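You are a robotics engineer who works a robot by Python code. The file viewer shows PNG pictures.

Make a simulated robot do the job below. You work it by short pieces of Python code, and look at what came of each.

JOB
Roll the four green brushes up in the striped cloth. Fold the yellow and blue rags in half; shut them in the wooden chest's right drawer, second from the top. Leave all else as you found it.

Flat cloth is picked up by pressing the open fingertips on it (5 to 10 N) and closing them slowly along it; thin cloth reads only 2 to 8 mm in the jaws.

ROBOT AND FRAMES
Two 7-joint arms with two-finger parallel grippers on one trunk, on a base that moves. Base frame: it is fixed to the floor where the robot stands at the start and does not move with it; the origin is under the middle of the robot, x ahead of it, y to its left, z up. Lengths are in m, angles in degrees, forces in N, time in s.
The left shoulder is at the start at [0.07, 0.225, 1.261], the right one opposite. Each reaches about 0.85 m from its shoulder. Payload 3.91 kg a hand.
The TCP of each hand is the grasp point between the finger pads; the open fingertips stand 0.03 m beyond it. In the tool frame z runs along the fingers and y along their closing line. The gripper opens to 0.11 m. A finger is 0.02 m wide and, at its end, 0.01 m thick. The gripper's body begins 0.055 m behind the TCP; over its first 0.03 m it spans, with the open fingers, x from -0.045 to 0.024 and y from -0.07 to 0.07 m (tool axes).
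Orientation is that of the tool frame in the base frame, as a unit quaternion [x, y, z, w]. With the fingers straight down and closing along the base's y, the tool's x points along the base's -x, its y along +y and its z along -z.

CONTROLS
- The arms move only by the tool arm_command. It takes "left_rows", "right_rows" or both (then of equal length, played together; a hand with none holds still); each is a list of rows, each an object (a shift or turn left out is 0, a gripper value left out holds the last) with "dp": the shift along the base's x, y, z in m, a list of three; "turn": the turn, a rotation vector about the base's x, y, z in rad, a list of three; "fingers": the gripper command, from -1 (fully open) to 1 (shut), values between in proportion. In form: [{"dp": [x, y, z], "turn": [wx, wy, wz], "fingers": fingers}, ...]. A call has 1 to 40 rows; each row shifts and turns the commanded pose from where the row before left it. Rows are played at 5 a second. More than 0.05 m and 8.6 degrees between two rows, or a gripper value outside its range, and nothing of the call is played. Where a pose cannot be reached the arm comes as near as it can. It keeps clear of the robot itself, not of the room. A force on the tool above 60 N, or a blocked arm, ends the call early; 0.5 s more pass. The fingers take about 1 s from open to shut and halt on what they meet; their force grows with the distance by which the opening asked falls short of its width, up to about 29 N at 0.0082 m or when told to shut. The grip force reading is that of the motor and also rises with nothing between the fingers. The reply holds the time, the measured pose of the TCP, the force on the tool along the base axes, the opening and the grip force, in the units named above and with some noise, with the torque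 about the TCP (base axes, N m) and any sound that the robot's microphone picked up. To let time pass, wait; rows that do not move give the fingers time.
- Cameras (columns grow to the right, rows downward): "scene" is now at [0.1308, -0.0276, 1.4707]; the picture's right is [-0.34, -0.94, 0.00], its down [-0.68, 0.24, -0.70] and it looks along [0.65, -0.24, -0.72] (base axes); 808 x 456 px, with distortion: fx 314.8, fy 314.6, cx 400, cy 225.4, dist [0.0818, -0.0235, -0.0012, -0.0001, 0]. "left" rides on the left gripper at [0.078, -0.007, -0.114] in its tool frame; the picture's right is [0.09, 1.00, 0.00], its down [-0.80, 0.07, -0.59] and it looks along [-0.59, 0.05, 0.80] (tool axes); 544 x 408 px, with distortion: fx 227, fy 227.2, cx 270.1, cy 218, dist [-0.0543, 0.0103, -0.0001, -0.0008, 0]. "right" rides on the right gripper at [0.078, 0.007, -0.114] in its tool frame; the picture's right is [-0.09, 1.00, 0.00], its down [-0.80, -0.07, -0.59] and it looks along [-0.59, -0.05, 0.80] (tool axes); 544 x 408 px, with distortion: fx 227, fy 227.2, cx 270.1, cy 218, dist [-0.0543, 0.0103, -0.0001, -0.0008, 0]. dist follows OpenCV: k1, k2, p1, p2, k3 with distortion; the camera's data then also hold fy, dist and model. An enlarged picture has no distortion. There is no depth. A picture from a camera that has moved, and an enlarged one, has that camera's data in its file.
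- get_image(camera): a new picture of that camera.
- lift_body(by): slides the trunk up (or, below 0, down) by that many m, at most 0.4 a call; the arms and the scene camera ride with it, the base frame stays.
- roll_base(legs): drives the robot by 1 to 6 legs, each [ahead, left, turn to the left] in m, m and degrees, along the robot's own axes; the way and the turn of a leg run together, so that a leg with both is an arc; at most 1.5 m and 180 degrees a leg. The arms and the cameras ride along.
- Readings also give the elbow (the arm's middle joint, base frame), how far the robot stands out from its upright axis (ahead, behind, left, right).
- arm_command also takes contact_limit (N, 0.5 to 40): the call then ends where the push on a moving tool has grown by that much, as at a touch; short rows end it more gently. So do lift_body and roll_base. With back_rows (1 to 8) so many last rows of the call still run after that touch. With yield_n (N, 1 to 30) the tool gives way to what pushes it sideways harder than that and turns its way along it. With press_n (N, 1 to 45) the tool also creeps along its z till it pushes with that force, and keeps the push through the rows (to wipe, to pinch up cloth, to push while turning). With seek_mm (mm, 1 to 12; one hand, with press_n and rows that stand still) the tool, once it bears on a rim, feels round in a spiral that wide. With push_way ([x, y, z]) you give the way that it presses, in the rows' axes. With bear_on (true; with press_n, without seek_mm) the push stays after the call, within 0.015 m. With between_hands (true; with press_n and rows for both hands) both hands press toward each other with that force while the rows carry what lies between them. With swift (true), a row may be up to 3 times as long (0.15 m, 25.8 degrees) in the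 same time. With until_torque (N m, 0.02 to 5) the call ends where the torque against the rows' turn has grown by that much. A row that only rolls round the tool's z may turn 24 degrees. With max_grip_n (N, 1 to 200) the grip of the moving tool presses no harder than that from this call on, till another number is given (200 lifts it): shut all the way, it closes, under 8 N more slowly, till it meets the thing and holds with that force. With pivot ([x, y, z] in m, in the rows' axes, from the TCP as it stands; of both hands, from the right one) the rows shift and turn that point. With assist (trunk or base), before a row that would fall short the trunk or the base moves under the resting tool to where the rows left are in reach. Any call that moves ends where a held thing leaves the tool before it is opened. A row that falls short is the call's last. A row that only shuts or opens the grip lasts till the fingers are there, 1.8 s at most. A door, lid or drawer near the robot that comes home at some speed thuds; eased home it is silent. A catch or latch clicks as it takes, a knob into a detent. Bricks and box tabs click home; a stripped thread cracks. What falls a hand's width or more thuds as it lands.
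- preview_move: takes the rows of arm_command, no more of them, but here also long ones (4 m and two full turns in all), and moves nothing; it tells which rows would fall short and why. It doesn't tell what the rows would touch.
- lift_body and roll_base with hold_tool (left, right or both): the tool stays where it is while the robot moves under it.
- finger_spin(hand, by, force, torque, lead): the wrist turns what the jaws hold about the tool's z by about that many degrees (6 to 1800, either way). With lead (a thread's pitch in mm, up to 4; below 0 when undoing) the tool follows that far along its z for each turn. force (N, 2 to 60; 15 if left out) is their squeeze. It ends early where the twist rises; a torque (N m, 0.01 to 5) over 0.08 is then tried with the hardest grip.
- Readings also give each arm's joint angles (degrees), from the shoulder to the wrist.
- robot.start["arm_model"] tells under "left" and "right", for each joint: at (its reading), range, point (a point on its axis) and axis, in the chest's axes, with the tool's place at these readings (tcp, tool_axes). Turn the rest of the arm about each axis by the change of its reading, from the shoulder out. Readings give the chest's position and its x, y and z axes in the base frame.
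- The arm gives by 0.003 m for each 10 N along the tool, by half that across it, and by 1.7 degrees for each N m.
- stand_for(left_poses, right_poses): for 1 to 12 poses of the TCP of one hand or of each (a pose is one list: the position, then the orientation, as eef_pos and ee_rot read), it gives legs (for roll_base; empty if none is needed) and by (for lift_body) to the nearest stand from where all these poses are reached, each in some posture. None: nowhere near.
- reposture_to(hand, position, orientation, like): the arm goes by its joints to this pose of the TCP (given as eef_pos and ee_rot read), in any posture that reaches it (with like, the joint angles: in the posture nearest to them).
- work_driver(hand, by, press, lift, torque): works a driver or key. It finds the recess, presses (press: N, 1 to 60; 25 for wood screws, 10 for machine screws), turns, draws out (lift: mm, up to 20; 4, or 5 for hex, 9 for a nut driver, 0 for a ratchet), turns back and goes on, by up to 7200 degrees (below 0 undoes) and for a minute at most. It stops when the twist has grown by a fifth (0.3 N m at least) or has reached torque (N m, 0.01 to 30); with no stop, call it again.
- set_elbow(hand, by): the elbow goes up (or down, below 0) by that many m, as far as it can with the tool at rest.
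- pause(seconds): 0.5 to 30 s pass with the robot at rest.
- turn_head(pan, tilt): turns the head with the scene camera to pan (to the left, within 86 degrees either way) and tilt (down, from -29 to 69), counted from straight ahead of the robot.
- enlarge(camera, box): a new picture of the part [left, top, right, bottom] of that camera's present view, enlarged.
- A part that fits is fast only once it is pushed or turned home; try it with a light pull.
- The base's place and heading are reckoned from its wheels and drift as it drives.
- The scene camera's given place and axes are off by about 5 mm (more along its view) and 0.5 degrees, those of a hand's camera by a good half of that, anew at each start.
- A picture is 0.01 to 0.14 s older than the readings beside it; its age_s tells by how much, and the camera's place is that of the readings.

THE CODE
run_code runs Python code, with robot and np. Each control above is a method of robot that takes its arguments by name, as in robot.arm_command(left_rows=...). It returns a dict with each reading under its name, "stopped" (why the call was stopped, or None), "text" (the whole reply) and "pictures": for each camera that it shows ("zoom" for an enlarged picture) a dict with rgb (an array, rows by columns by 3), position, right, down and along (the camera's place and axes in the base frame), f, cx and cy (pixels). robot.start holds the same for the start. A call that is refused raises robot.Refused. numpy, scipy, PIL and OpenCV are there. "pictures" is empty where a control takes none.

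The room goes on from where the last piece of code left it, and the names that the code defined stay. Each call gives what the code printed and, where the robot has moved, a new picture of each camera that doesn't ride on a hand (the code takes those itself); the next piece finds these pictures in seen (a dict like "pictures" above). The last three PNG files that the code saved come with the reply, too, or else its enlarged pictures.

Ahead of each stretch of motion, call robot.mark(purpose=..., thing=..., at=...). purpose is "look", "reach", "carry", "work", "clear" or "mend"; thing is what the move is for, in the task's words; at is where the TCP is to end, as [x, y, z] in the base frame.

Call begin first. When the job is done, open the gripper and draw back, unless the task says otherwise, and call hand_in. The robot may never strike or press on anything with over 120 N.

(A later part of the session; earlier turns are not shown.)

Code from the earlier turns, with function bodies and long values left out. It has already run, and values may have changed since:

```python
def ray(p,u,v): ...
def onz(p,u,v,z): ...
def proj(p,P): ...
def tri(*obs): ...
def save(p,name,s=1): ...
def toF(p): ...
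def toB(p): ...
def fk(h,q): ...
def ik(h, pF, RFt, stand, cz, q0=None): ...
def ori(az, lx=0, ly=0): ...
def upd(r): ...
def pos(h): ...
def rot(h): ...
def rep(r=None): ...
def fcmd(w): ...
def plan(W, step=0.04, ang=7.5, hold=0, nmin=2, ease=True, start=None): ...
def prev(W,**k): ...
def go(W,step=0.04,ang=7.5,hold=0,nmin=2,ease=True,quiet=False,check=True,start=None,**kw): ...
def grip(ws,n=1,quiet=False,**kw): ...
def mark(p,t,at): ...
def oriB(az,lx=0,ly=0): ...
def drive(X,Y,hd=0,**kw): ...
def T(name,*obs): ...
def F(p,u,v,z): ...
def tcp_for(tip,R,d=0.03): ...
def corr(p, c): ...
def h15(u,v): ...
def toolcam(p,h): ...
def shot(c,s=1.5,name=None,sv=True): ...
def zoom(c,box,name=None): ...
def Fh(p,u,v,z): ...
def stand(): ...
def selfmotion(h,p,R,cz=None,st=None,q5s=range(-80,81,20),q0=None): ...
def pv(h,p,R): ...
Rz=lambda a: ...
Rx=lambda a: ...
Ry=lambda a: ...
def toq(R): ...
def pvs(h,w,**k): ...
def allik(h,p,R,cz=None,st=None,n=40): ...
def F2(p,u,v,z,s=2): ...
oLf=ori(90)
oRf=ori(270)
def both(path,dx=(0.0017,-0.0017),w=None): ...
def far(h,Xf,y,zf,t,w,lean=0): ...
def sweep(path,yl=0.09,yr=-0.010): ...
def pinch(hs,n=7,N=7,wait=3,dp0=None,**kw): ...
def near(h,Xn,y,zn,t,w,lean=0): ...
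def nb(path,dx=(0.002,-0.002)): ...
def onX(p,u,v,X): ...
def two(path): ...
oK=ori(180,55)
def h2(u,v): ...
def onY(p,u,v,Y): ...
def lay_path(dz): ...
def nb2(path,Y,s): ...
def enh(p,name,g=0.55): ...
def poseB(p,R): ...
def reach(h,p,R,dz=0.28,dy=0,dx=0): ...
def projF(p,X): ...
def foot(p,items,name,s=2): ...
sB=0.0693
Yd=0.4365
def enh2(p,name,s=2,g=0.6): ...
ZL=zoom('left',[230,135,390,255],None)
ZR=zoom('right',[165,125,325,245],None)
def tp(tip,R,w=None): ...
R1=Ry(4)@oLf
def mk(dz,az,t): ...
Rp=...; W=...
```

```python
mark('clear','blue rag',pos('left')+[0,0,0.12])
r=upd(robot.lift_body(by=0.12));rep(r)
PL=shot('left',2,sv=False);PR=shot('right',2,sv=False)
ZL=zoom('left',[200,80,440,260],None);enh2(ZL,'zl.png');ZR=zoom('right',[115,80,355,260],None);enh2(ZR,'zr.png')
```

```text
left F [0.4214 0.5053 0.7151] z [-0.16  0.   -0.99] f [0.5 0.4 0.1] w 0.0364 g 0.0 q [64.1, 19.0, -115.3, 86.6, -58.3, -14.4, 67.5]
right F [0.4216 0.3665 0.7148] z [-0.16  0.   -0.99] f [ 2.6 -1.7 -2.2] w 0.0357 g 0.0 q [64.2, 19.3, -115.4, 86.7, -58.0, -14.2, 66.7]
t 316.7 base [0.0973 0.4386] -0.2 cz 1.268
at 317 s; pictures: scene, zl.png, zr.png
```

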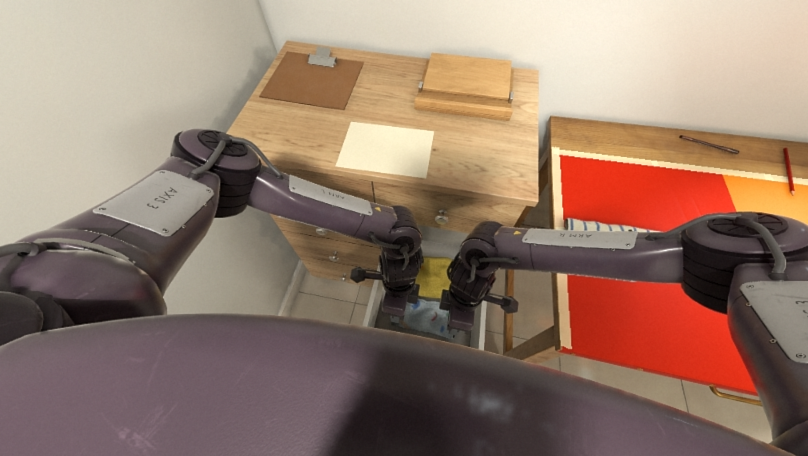

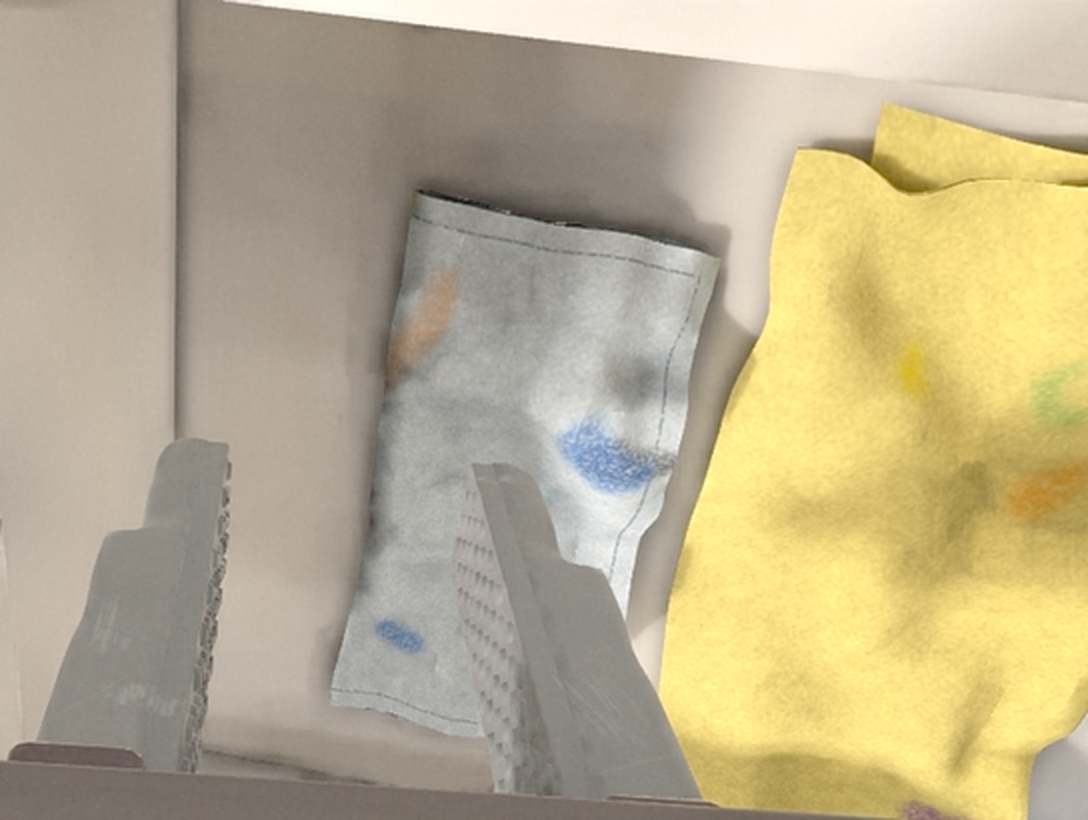

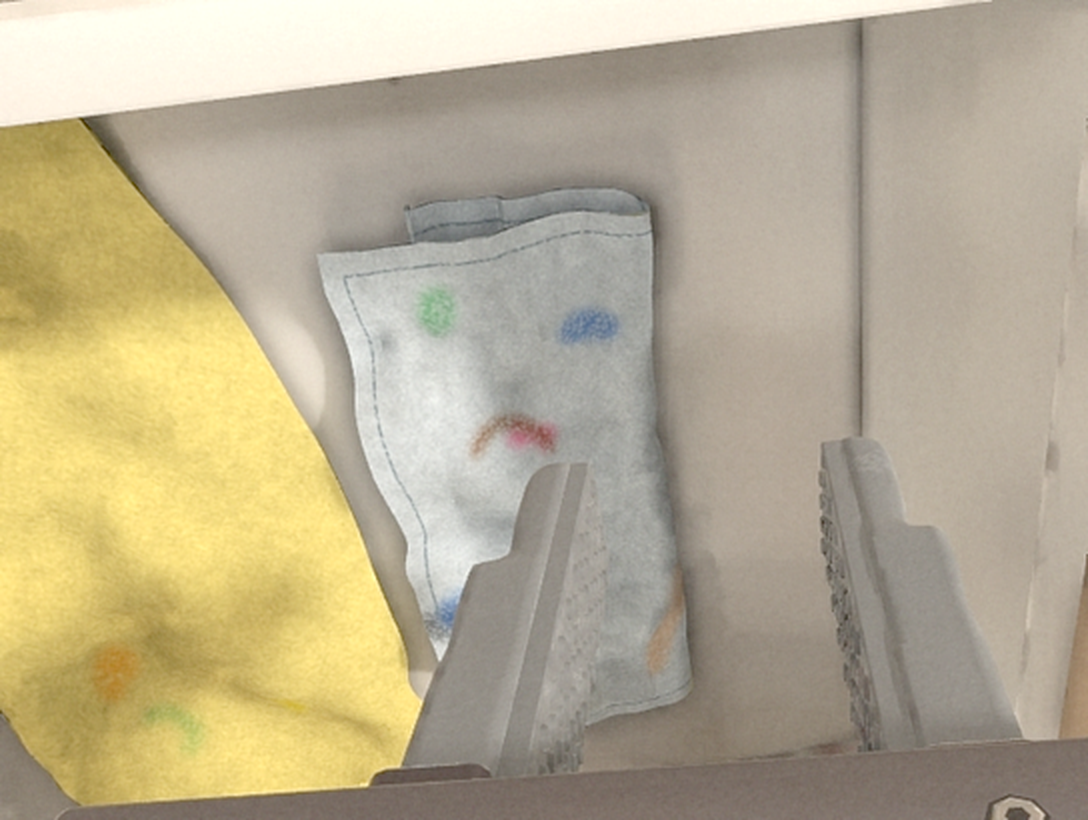

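```python
for n,p,u,v in (('foldL',ZL,417,191),('FL',ZL,719,258),('foldR',ZR,650,208),('FR',ZR,318,254),('NR',ZR,405,207)): print(n,F2(p,u,v,0.55))
T('foldR',(ZL,*h2(331,703)),(ZR,*h2(650,210)))
W,Rp,sh=mk(0,180,35)
mark('reach',"wooden chest's right drawer, second from the top",W['left'][-1][0])
r=go(W,step=[0.03,0.04,0.04,0.035,0.02],ang=8)
PL=shot('left',2,'l.png');PR=shot('right',2,'r.png')
```

```text
foldL [0.415  0.5247 0.55  ]
FL [0.494  0.5188 0.55  ]
foldR [0.4088 0.352  0.55  ]
FR [0.4963 0.3516 0.55  ]
NR [0.4715 0.3433 0.55  ]
foldR [0.4102 0.3518 0.5531] [0.0011, 0.0011]
left F [0.2847 0.4948 0.6653] z [ 0.57 -0.   -0.82] f [ 0.5 -0.6  1.1] w 0.0 g 22.9 q [47.3, 6.5, -146.3, 95.1, -9.8, -81.1, 155.6]
right F [0.4242 0.1953 0.8596] z [ 0.17 -0.   -0.98] f [ 0.9 -0.  -1.3] w 0.0357 g 0.0 q [81.5, 67.0, -116.6, 128.6, -57.4, -31.8, 62.1]
t 320.9 base [0.0973 0.4386] -0.2 cz 1.2681
   left joints allow a turn about the tool's z of: [360.0, -30.0] | right joints allow a turn about the tool's z of: [110.0, -240.0]
at 321 s; pictures: scene, l.png, r.png
```

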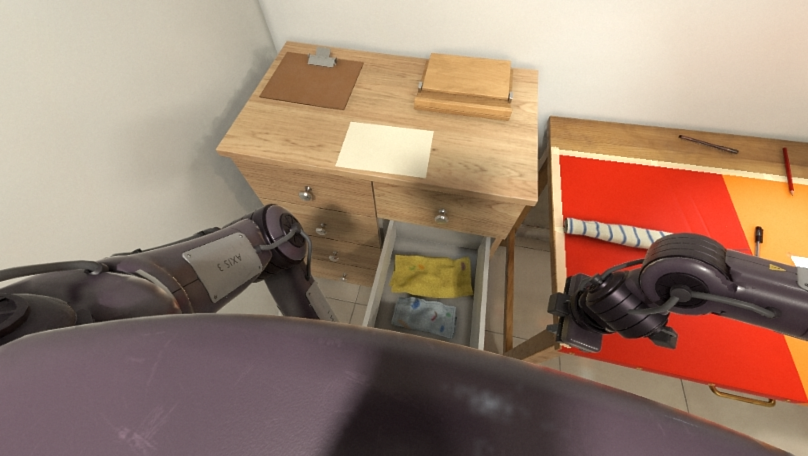

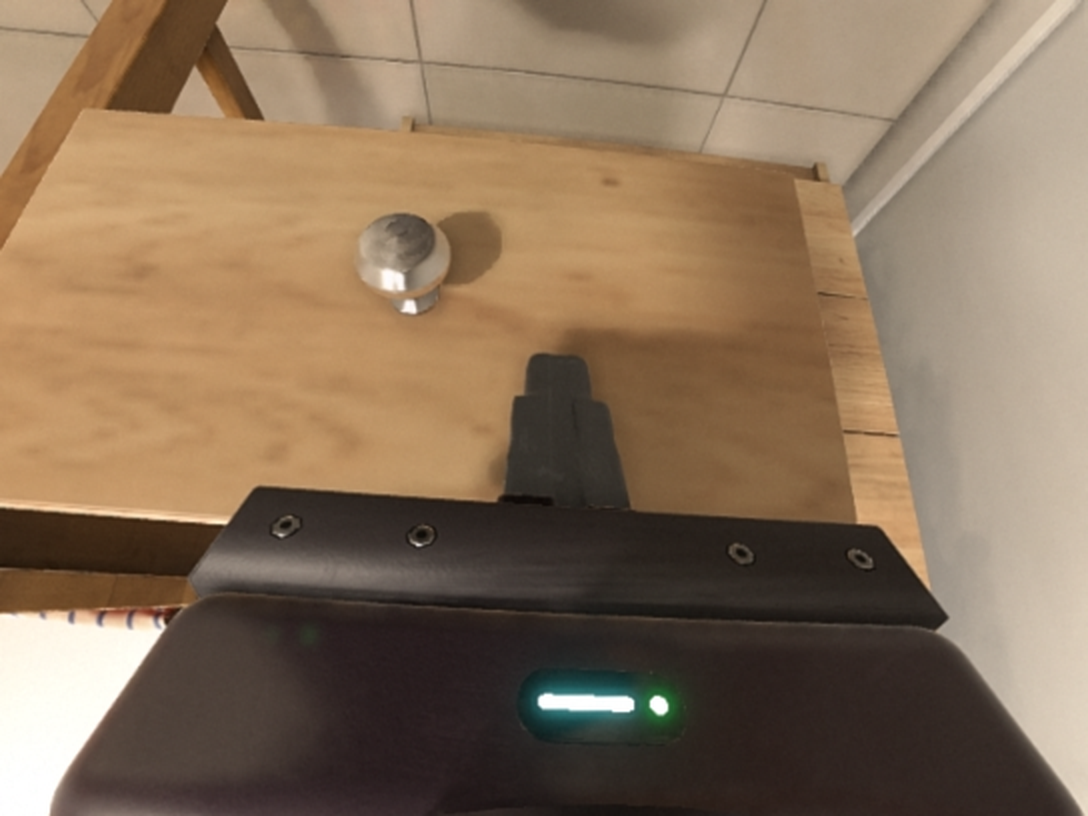

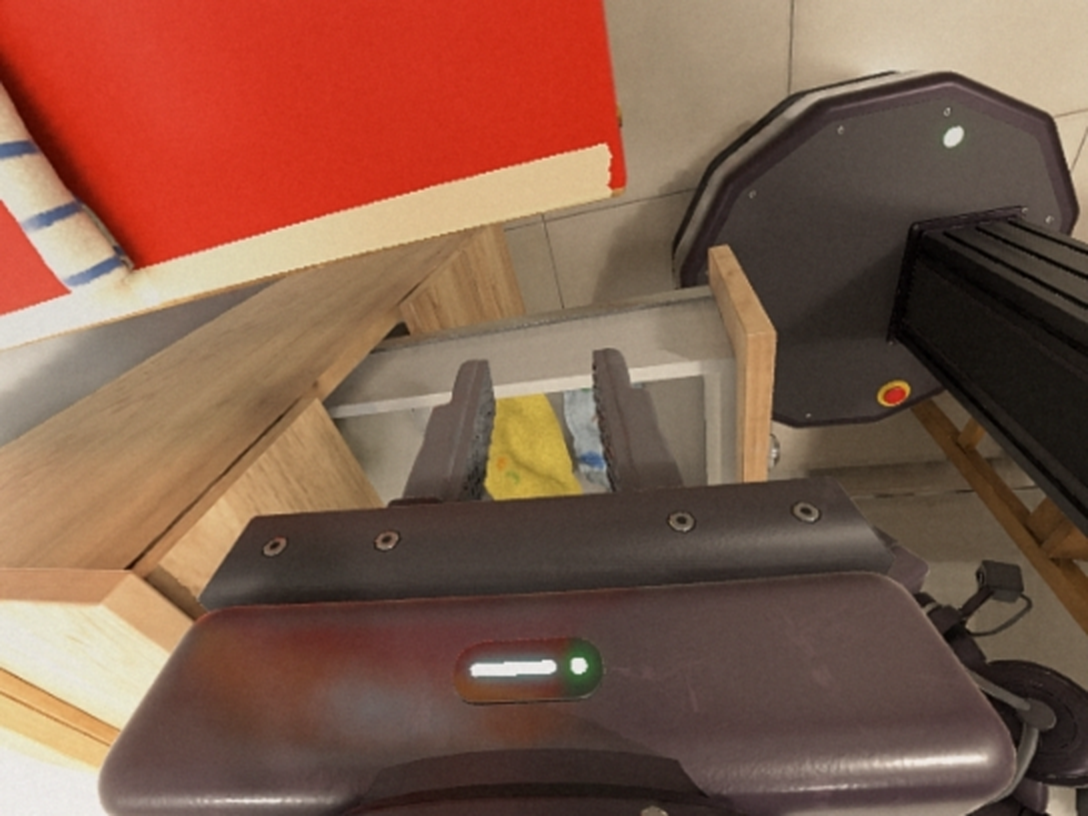

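```python
W={'left':[tp([0.325,0.495,0.64],ori(180,35)),tp([0.365,0.495,0.64],ori(180,36)),tp([0.60,0.495,0.64],ori(180,42)),tp([0.636,0.495,0.64],ori(180,43))]}
mark('work',"wooden chest's right drawer, second from the top: push shut",tcp_for([0.66,0.495,0.64],ori(180,43)))
r=go(W,step=[0.008,0.018,0.03,0.016])
if not r['stopped']:
    r=upd(robot.arm_command(left_rows=[{'dp':toB([0.003,0,0]).tolist()}]*13,contact_limit=11));rep(r);print(r['text'][:600])
PL=shot('left',2,'l.png');PR=shot('right',2,'r.png')
```

```text
left F [0.6049 0.4939 0.6594] z [ 0.67 -0.   -0.74] f [-16.8   0.7   0.2] w 0.0 g 23.2 q [54.5, 10.8, -126.1, 62.4, -5.6, -46.3, 129.1]
right F [0.4233 0.1956 0.8604] z [ 0.17 -0.   -0.98] f [-0.2 -2.  -1.6] w 0.0357 g 0.1 q [83.0, 66.6, -118.3, 128.6, -56.9, -31.5, 62.4]
t 324.6 base [0.0973 0.4386] -0.2 cz 1.2688
   left joints allow a turn about the tool's z of: [330.0, -160.0]
STOPPED stopped in row 12 (left hand): the force on the tool changed by as much as was asked; the commanded pose now lies on the row's line, as far along as the tool got
left F [0.6326 0.494  0.6582] z [ 0.66  0.   -0.75] f [-2.8  0.3  1.7] w 0.0 g 22.2 q [53.7, 9.5, -123.1, 56.8, -6.9, -42.3, 126.8]
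right F [0.4244 0.1958 0.8602] z [ 0.17 -0.   -0.98] f [ 0.6 -1.5 -1.5] w 0.0357 g 0.0 q [83.0, 66.7, -118.3, 128.8, -56.9, -31.7, 62.4]
t 327.5 base [0.0986 0.44  ] -0.1 cz 1.2687
   left joints allow a turn about the tool's z of: [330.0, -160.0] | heard: click | stopped in row 12 (left hand): the force on the tool changed by as much as was asked; the commanded pose now lies on the row's line, as far along as the tool got
time: 327.5
left_eef_pos: [0.7519, 0.2809, 0.6582]
left_ee_rot: [0.148, 0.923, -0.051, 0.351]
left_contact_force: [-2.6, 1.1, 1.7]
left_torque: [-0.03, 0.31, 0.16]
left_width: 0.0
left_grasp_force: 22.2
left_joint angles: [53.7, 9.5, -123.1, 56.8, -6.9, -42.3, 126.8]
left_elbow: [0.591, 0.541, 1.083]
right_eef_pos: [0.4636, 0.0591, 0.8602]
right_ee_rot: [-0.528, 0.844, -0.067, 0.056]
right_contact_force: [0.1, -1.6, -1.5]
right_torque: [0.03, -0.08, -0.07]
right_width: 0.0357
right_grasp_force: 0.0
right_joint angles: [83.0, 66.7, -118.3, 128.8, -56.9, -31.7, 62.4]
right_elbow: [0.266, -0.144,
at 328 s; pictures: scene, l.png, r.png
```

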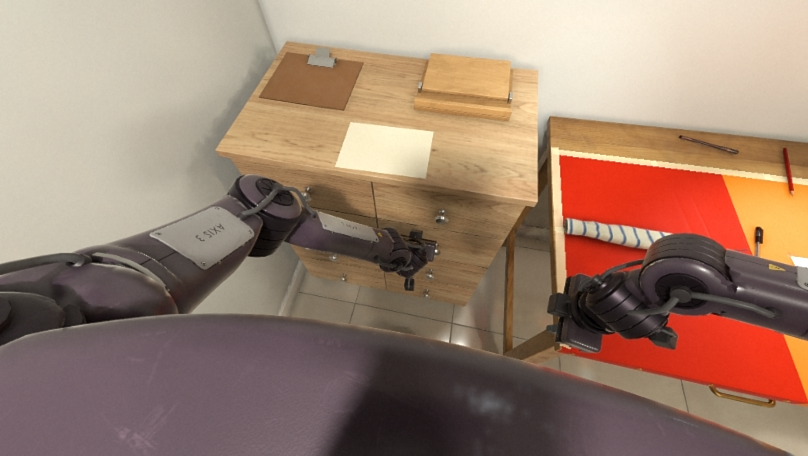

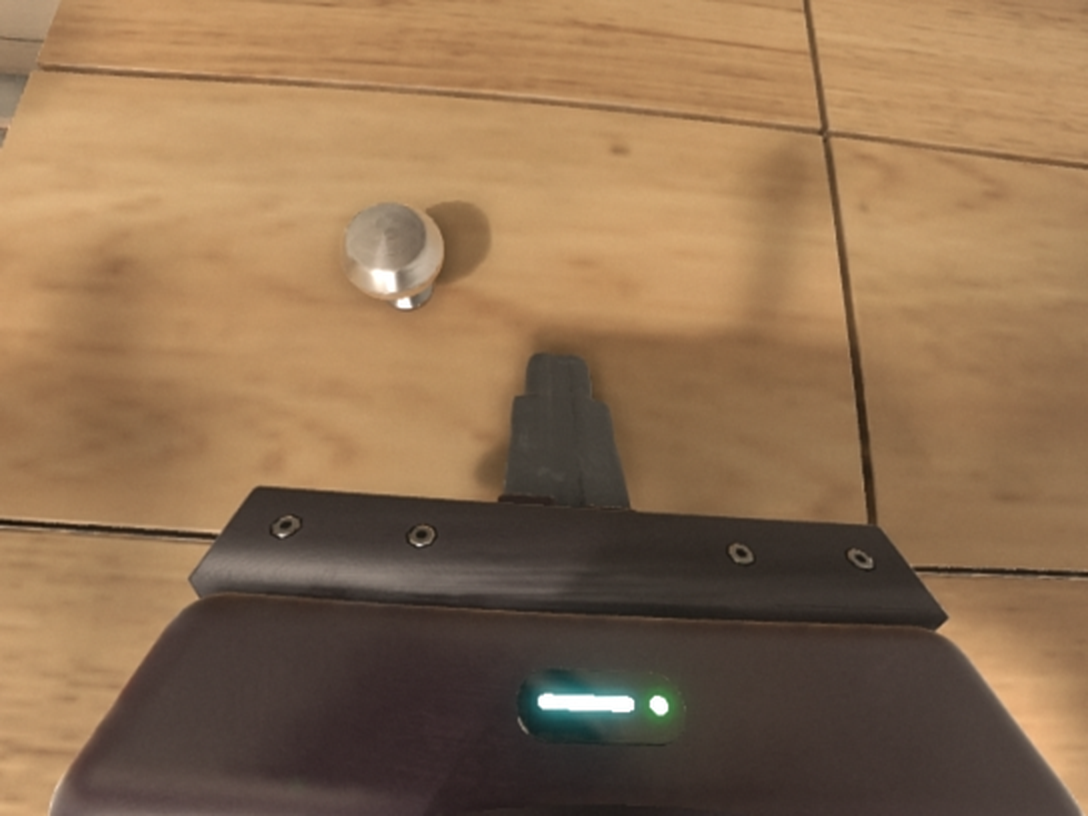

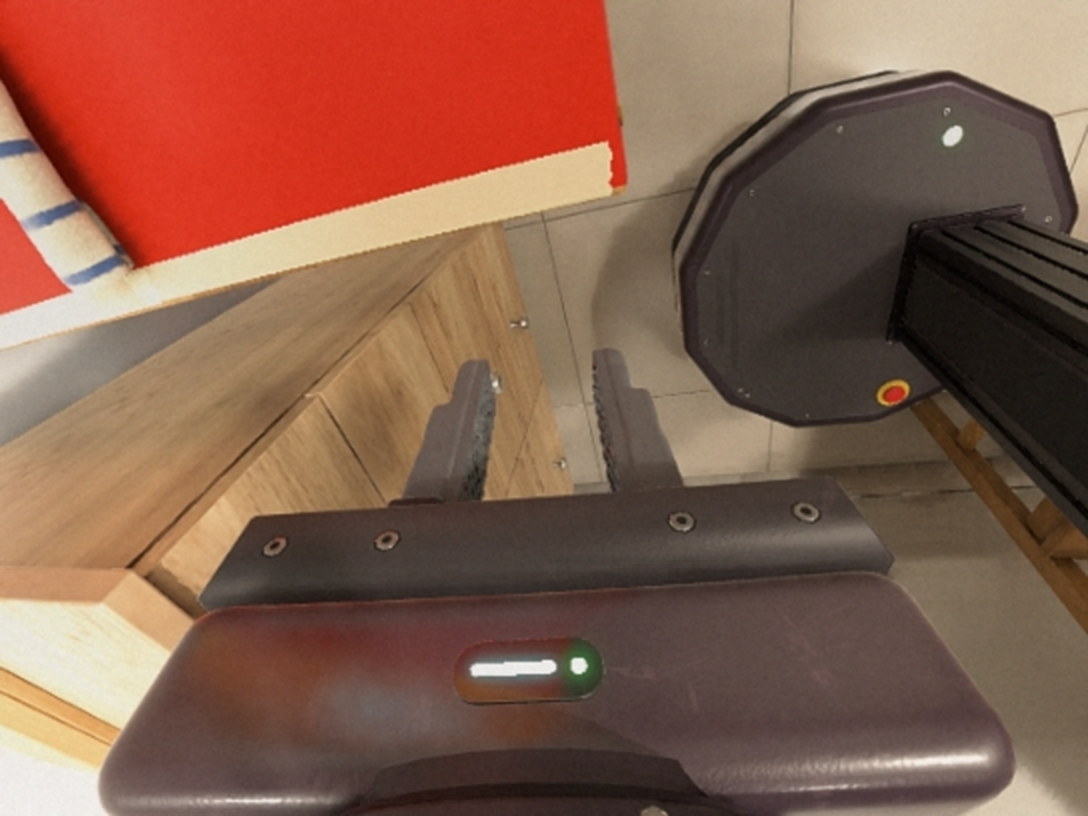

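```python
W={'left':[tp([0.61,0.497,0.65],ori(180,42),0.012),tp([0.52,0.54,0.73],ori(165,32),0.06),tp([0.45,0.60,0.80],ori(150,22),0.09)],
   'right':[(None,None,0.05),(None,None,0.075),(None,None,0.09)]}
mark('clear',"wooden chest's drawer",W['left'][-1][0])
r=go(W,step=[0.025,0.04,0.04])
S=shot('scene',2)
Z1=zoom('scene',[350,170,530,310],'z1.png');Z2=zoom('scene',[550,190,730,290],'z2.png')
```

```text
left F [0.44   0.6    0.8279] z [ 0.38 -0.   -0.93] f [ 0.2 -0.  -0.1] w 0.0903 g 0.0 q [76.9, 48.5, -123.1, 124.9, -44.8, -51.0, 121.9]
right F [0.424  0.1953 0.8599] z [ 0.17  0.   -0.98] f [ 2.  -0.7 -2.3] w 0.0906 g 0.0 q [82.8, 67.1, -118.3, 128.7, -56.5, -31.7, 61.8]
t 331.1 base [0.098 0.44 ] -0.1 cz 1.2691
   left joints allow a turn about the tool's z of: [310.0, -240.0] | right joints allow a turn about the tool's z of: [110.0, -240.0]
at 331 s; pictures: scene, scene.png, z1.png, z2.png
```

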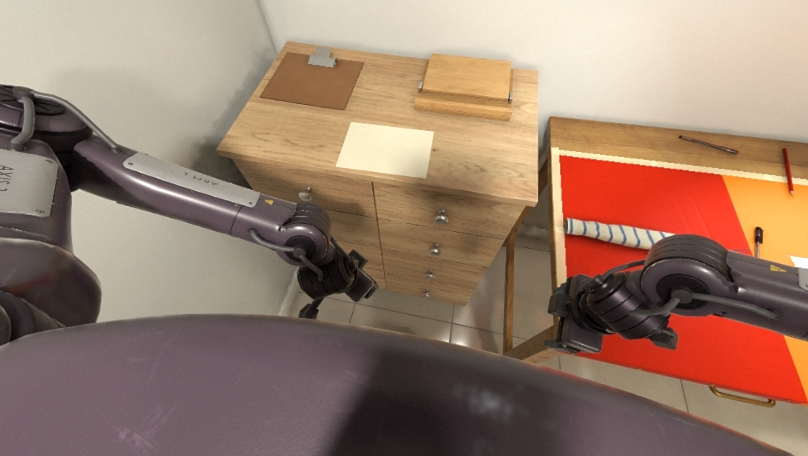

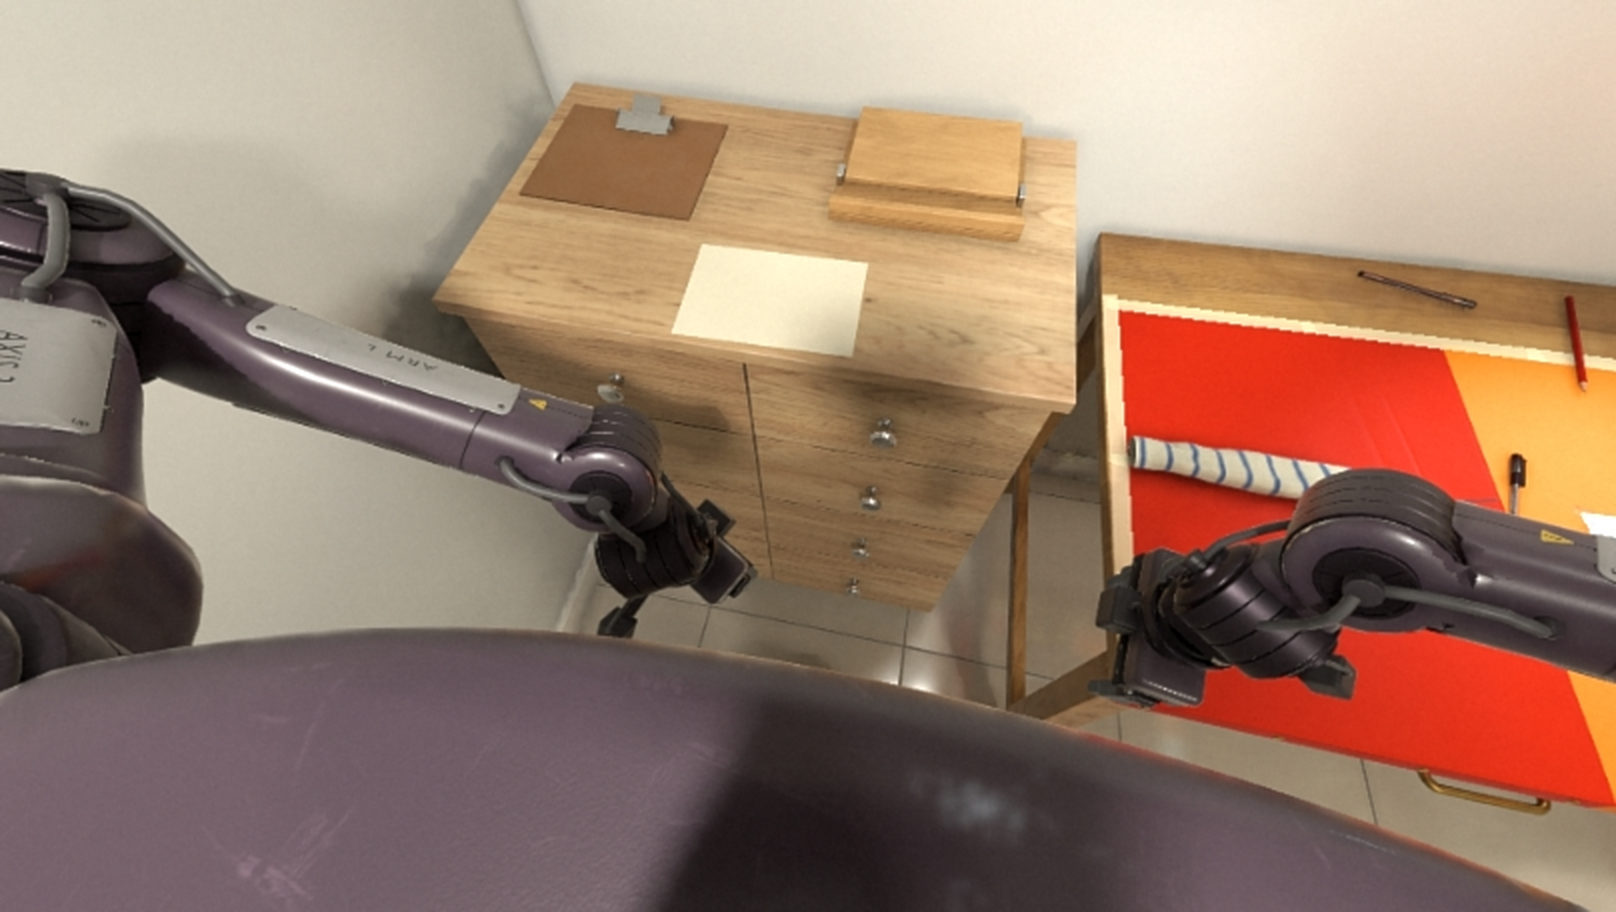

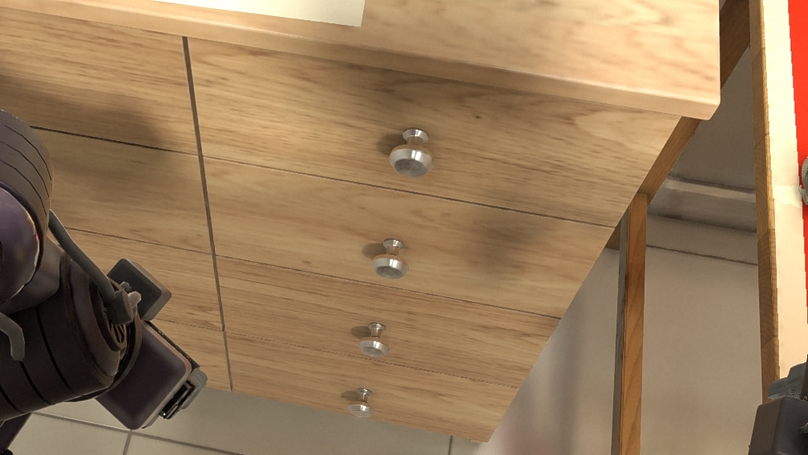

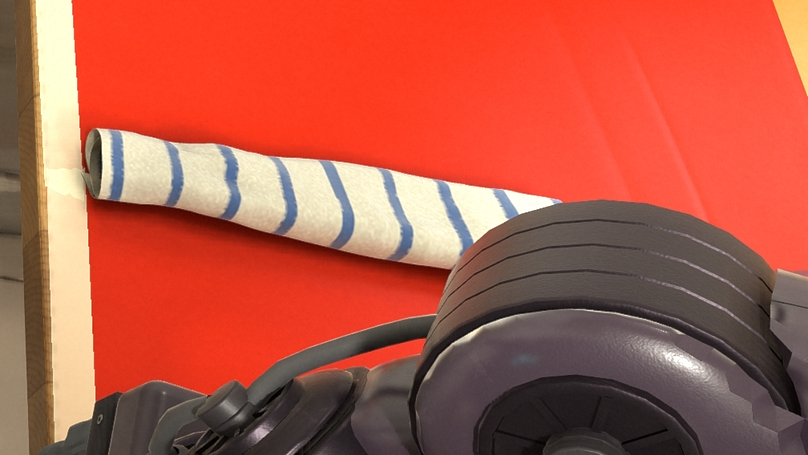

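```python
print('stand corner (was 0.886,0.317)',F2(S,1020,239,0.899))
print('paper corners (were 0.669,0.488 / 0.815,0.495)',F2(S,852,356,0.899),F2(S,868,263,0.899))
print('knobs X top / second',onY(Z1,411,160,0.437),onY(Z1,390,268,0.437))
```

```text
stand corner (was 0.886,0.317) [0.8918 0.3161 0.899 ]
paper corners (were 0.669,0.488 / 0.815,0.495) [0.669  0.4893 0.899 ] [0.815  0.4947 0.899 ]
knobs X top / second [0.6285 0.437  0.8026] [0.5809 0.437  0.7132]
at 331 s; pictures: none, as the robot has not moved
```

Request:
hand_in()

```text
Handed in.
```

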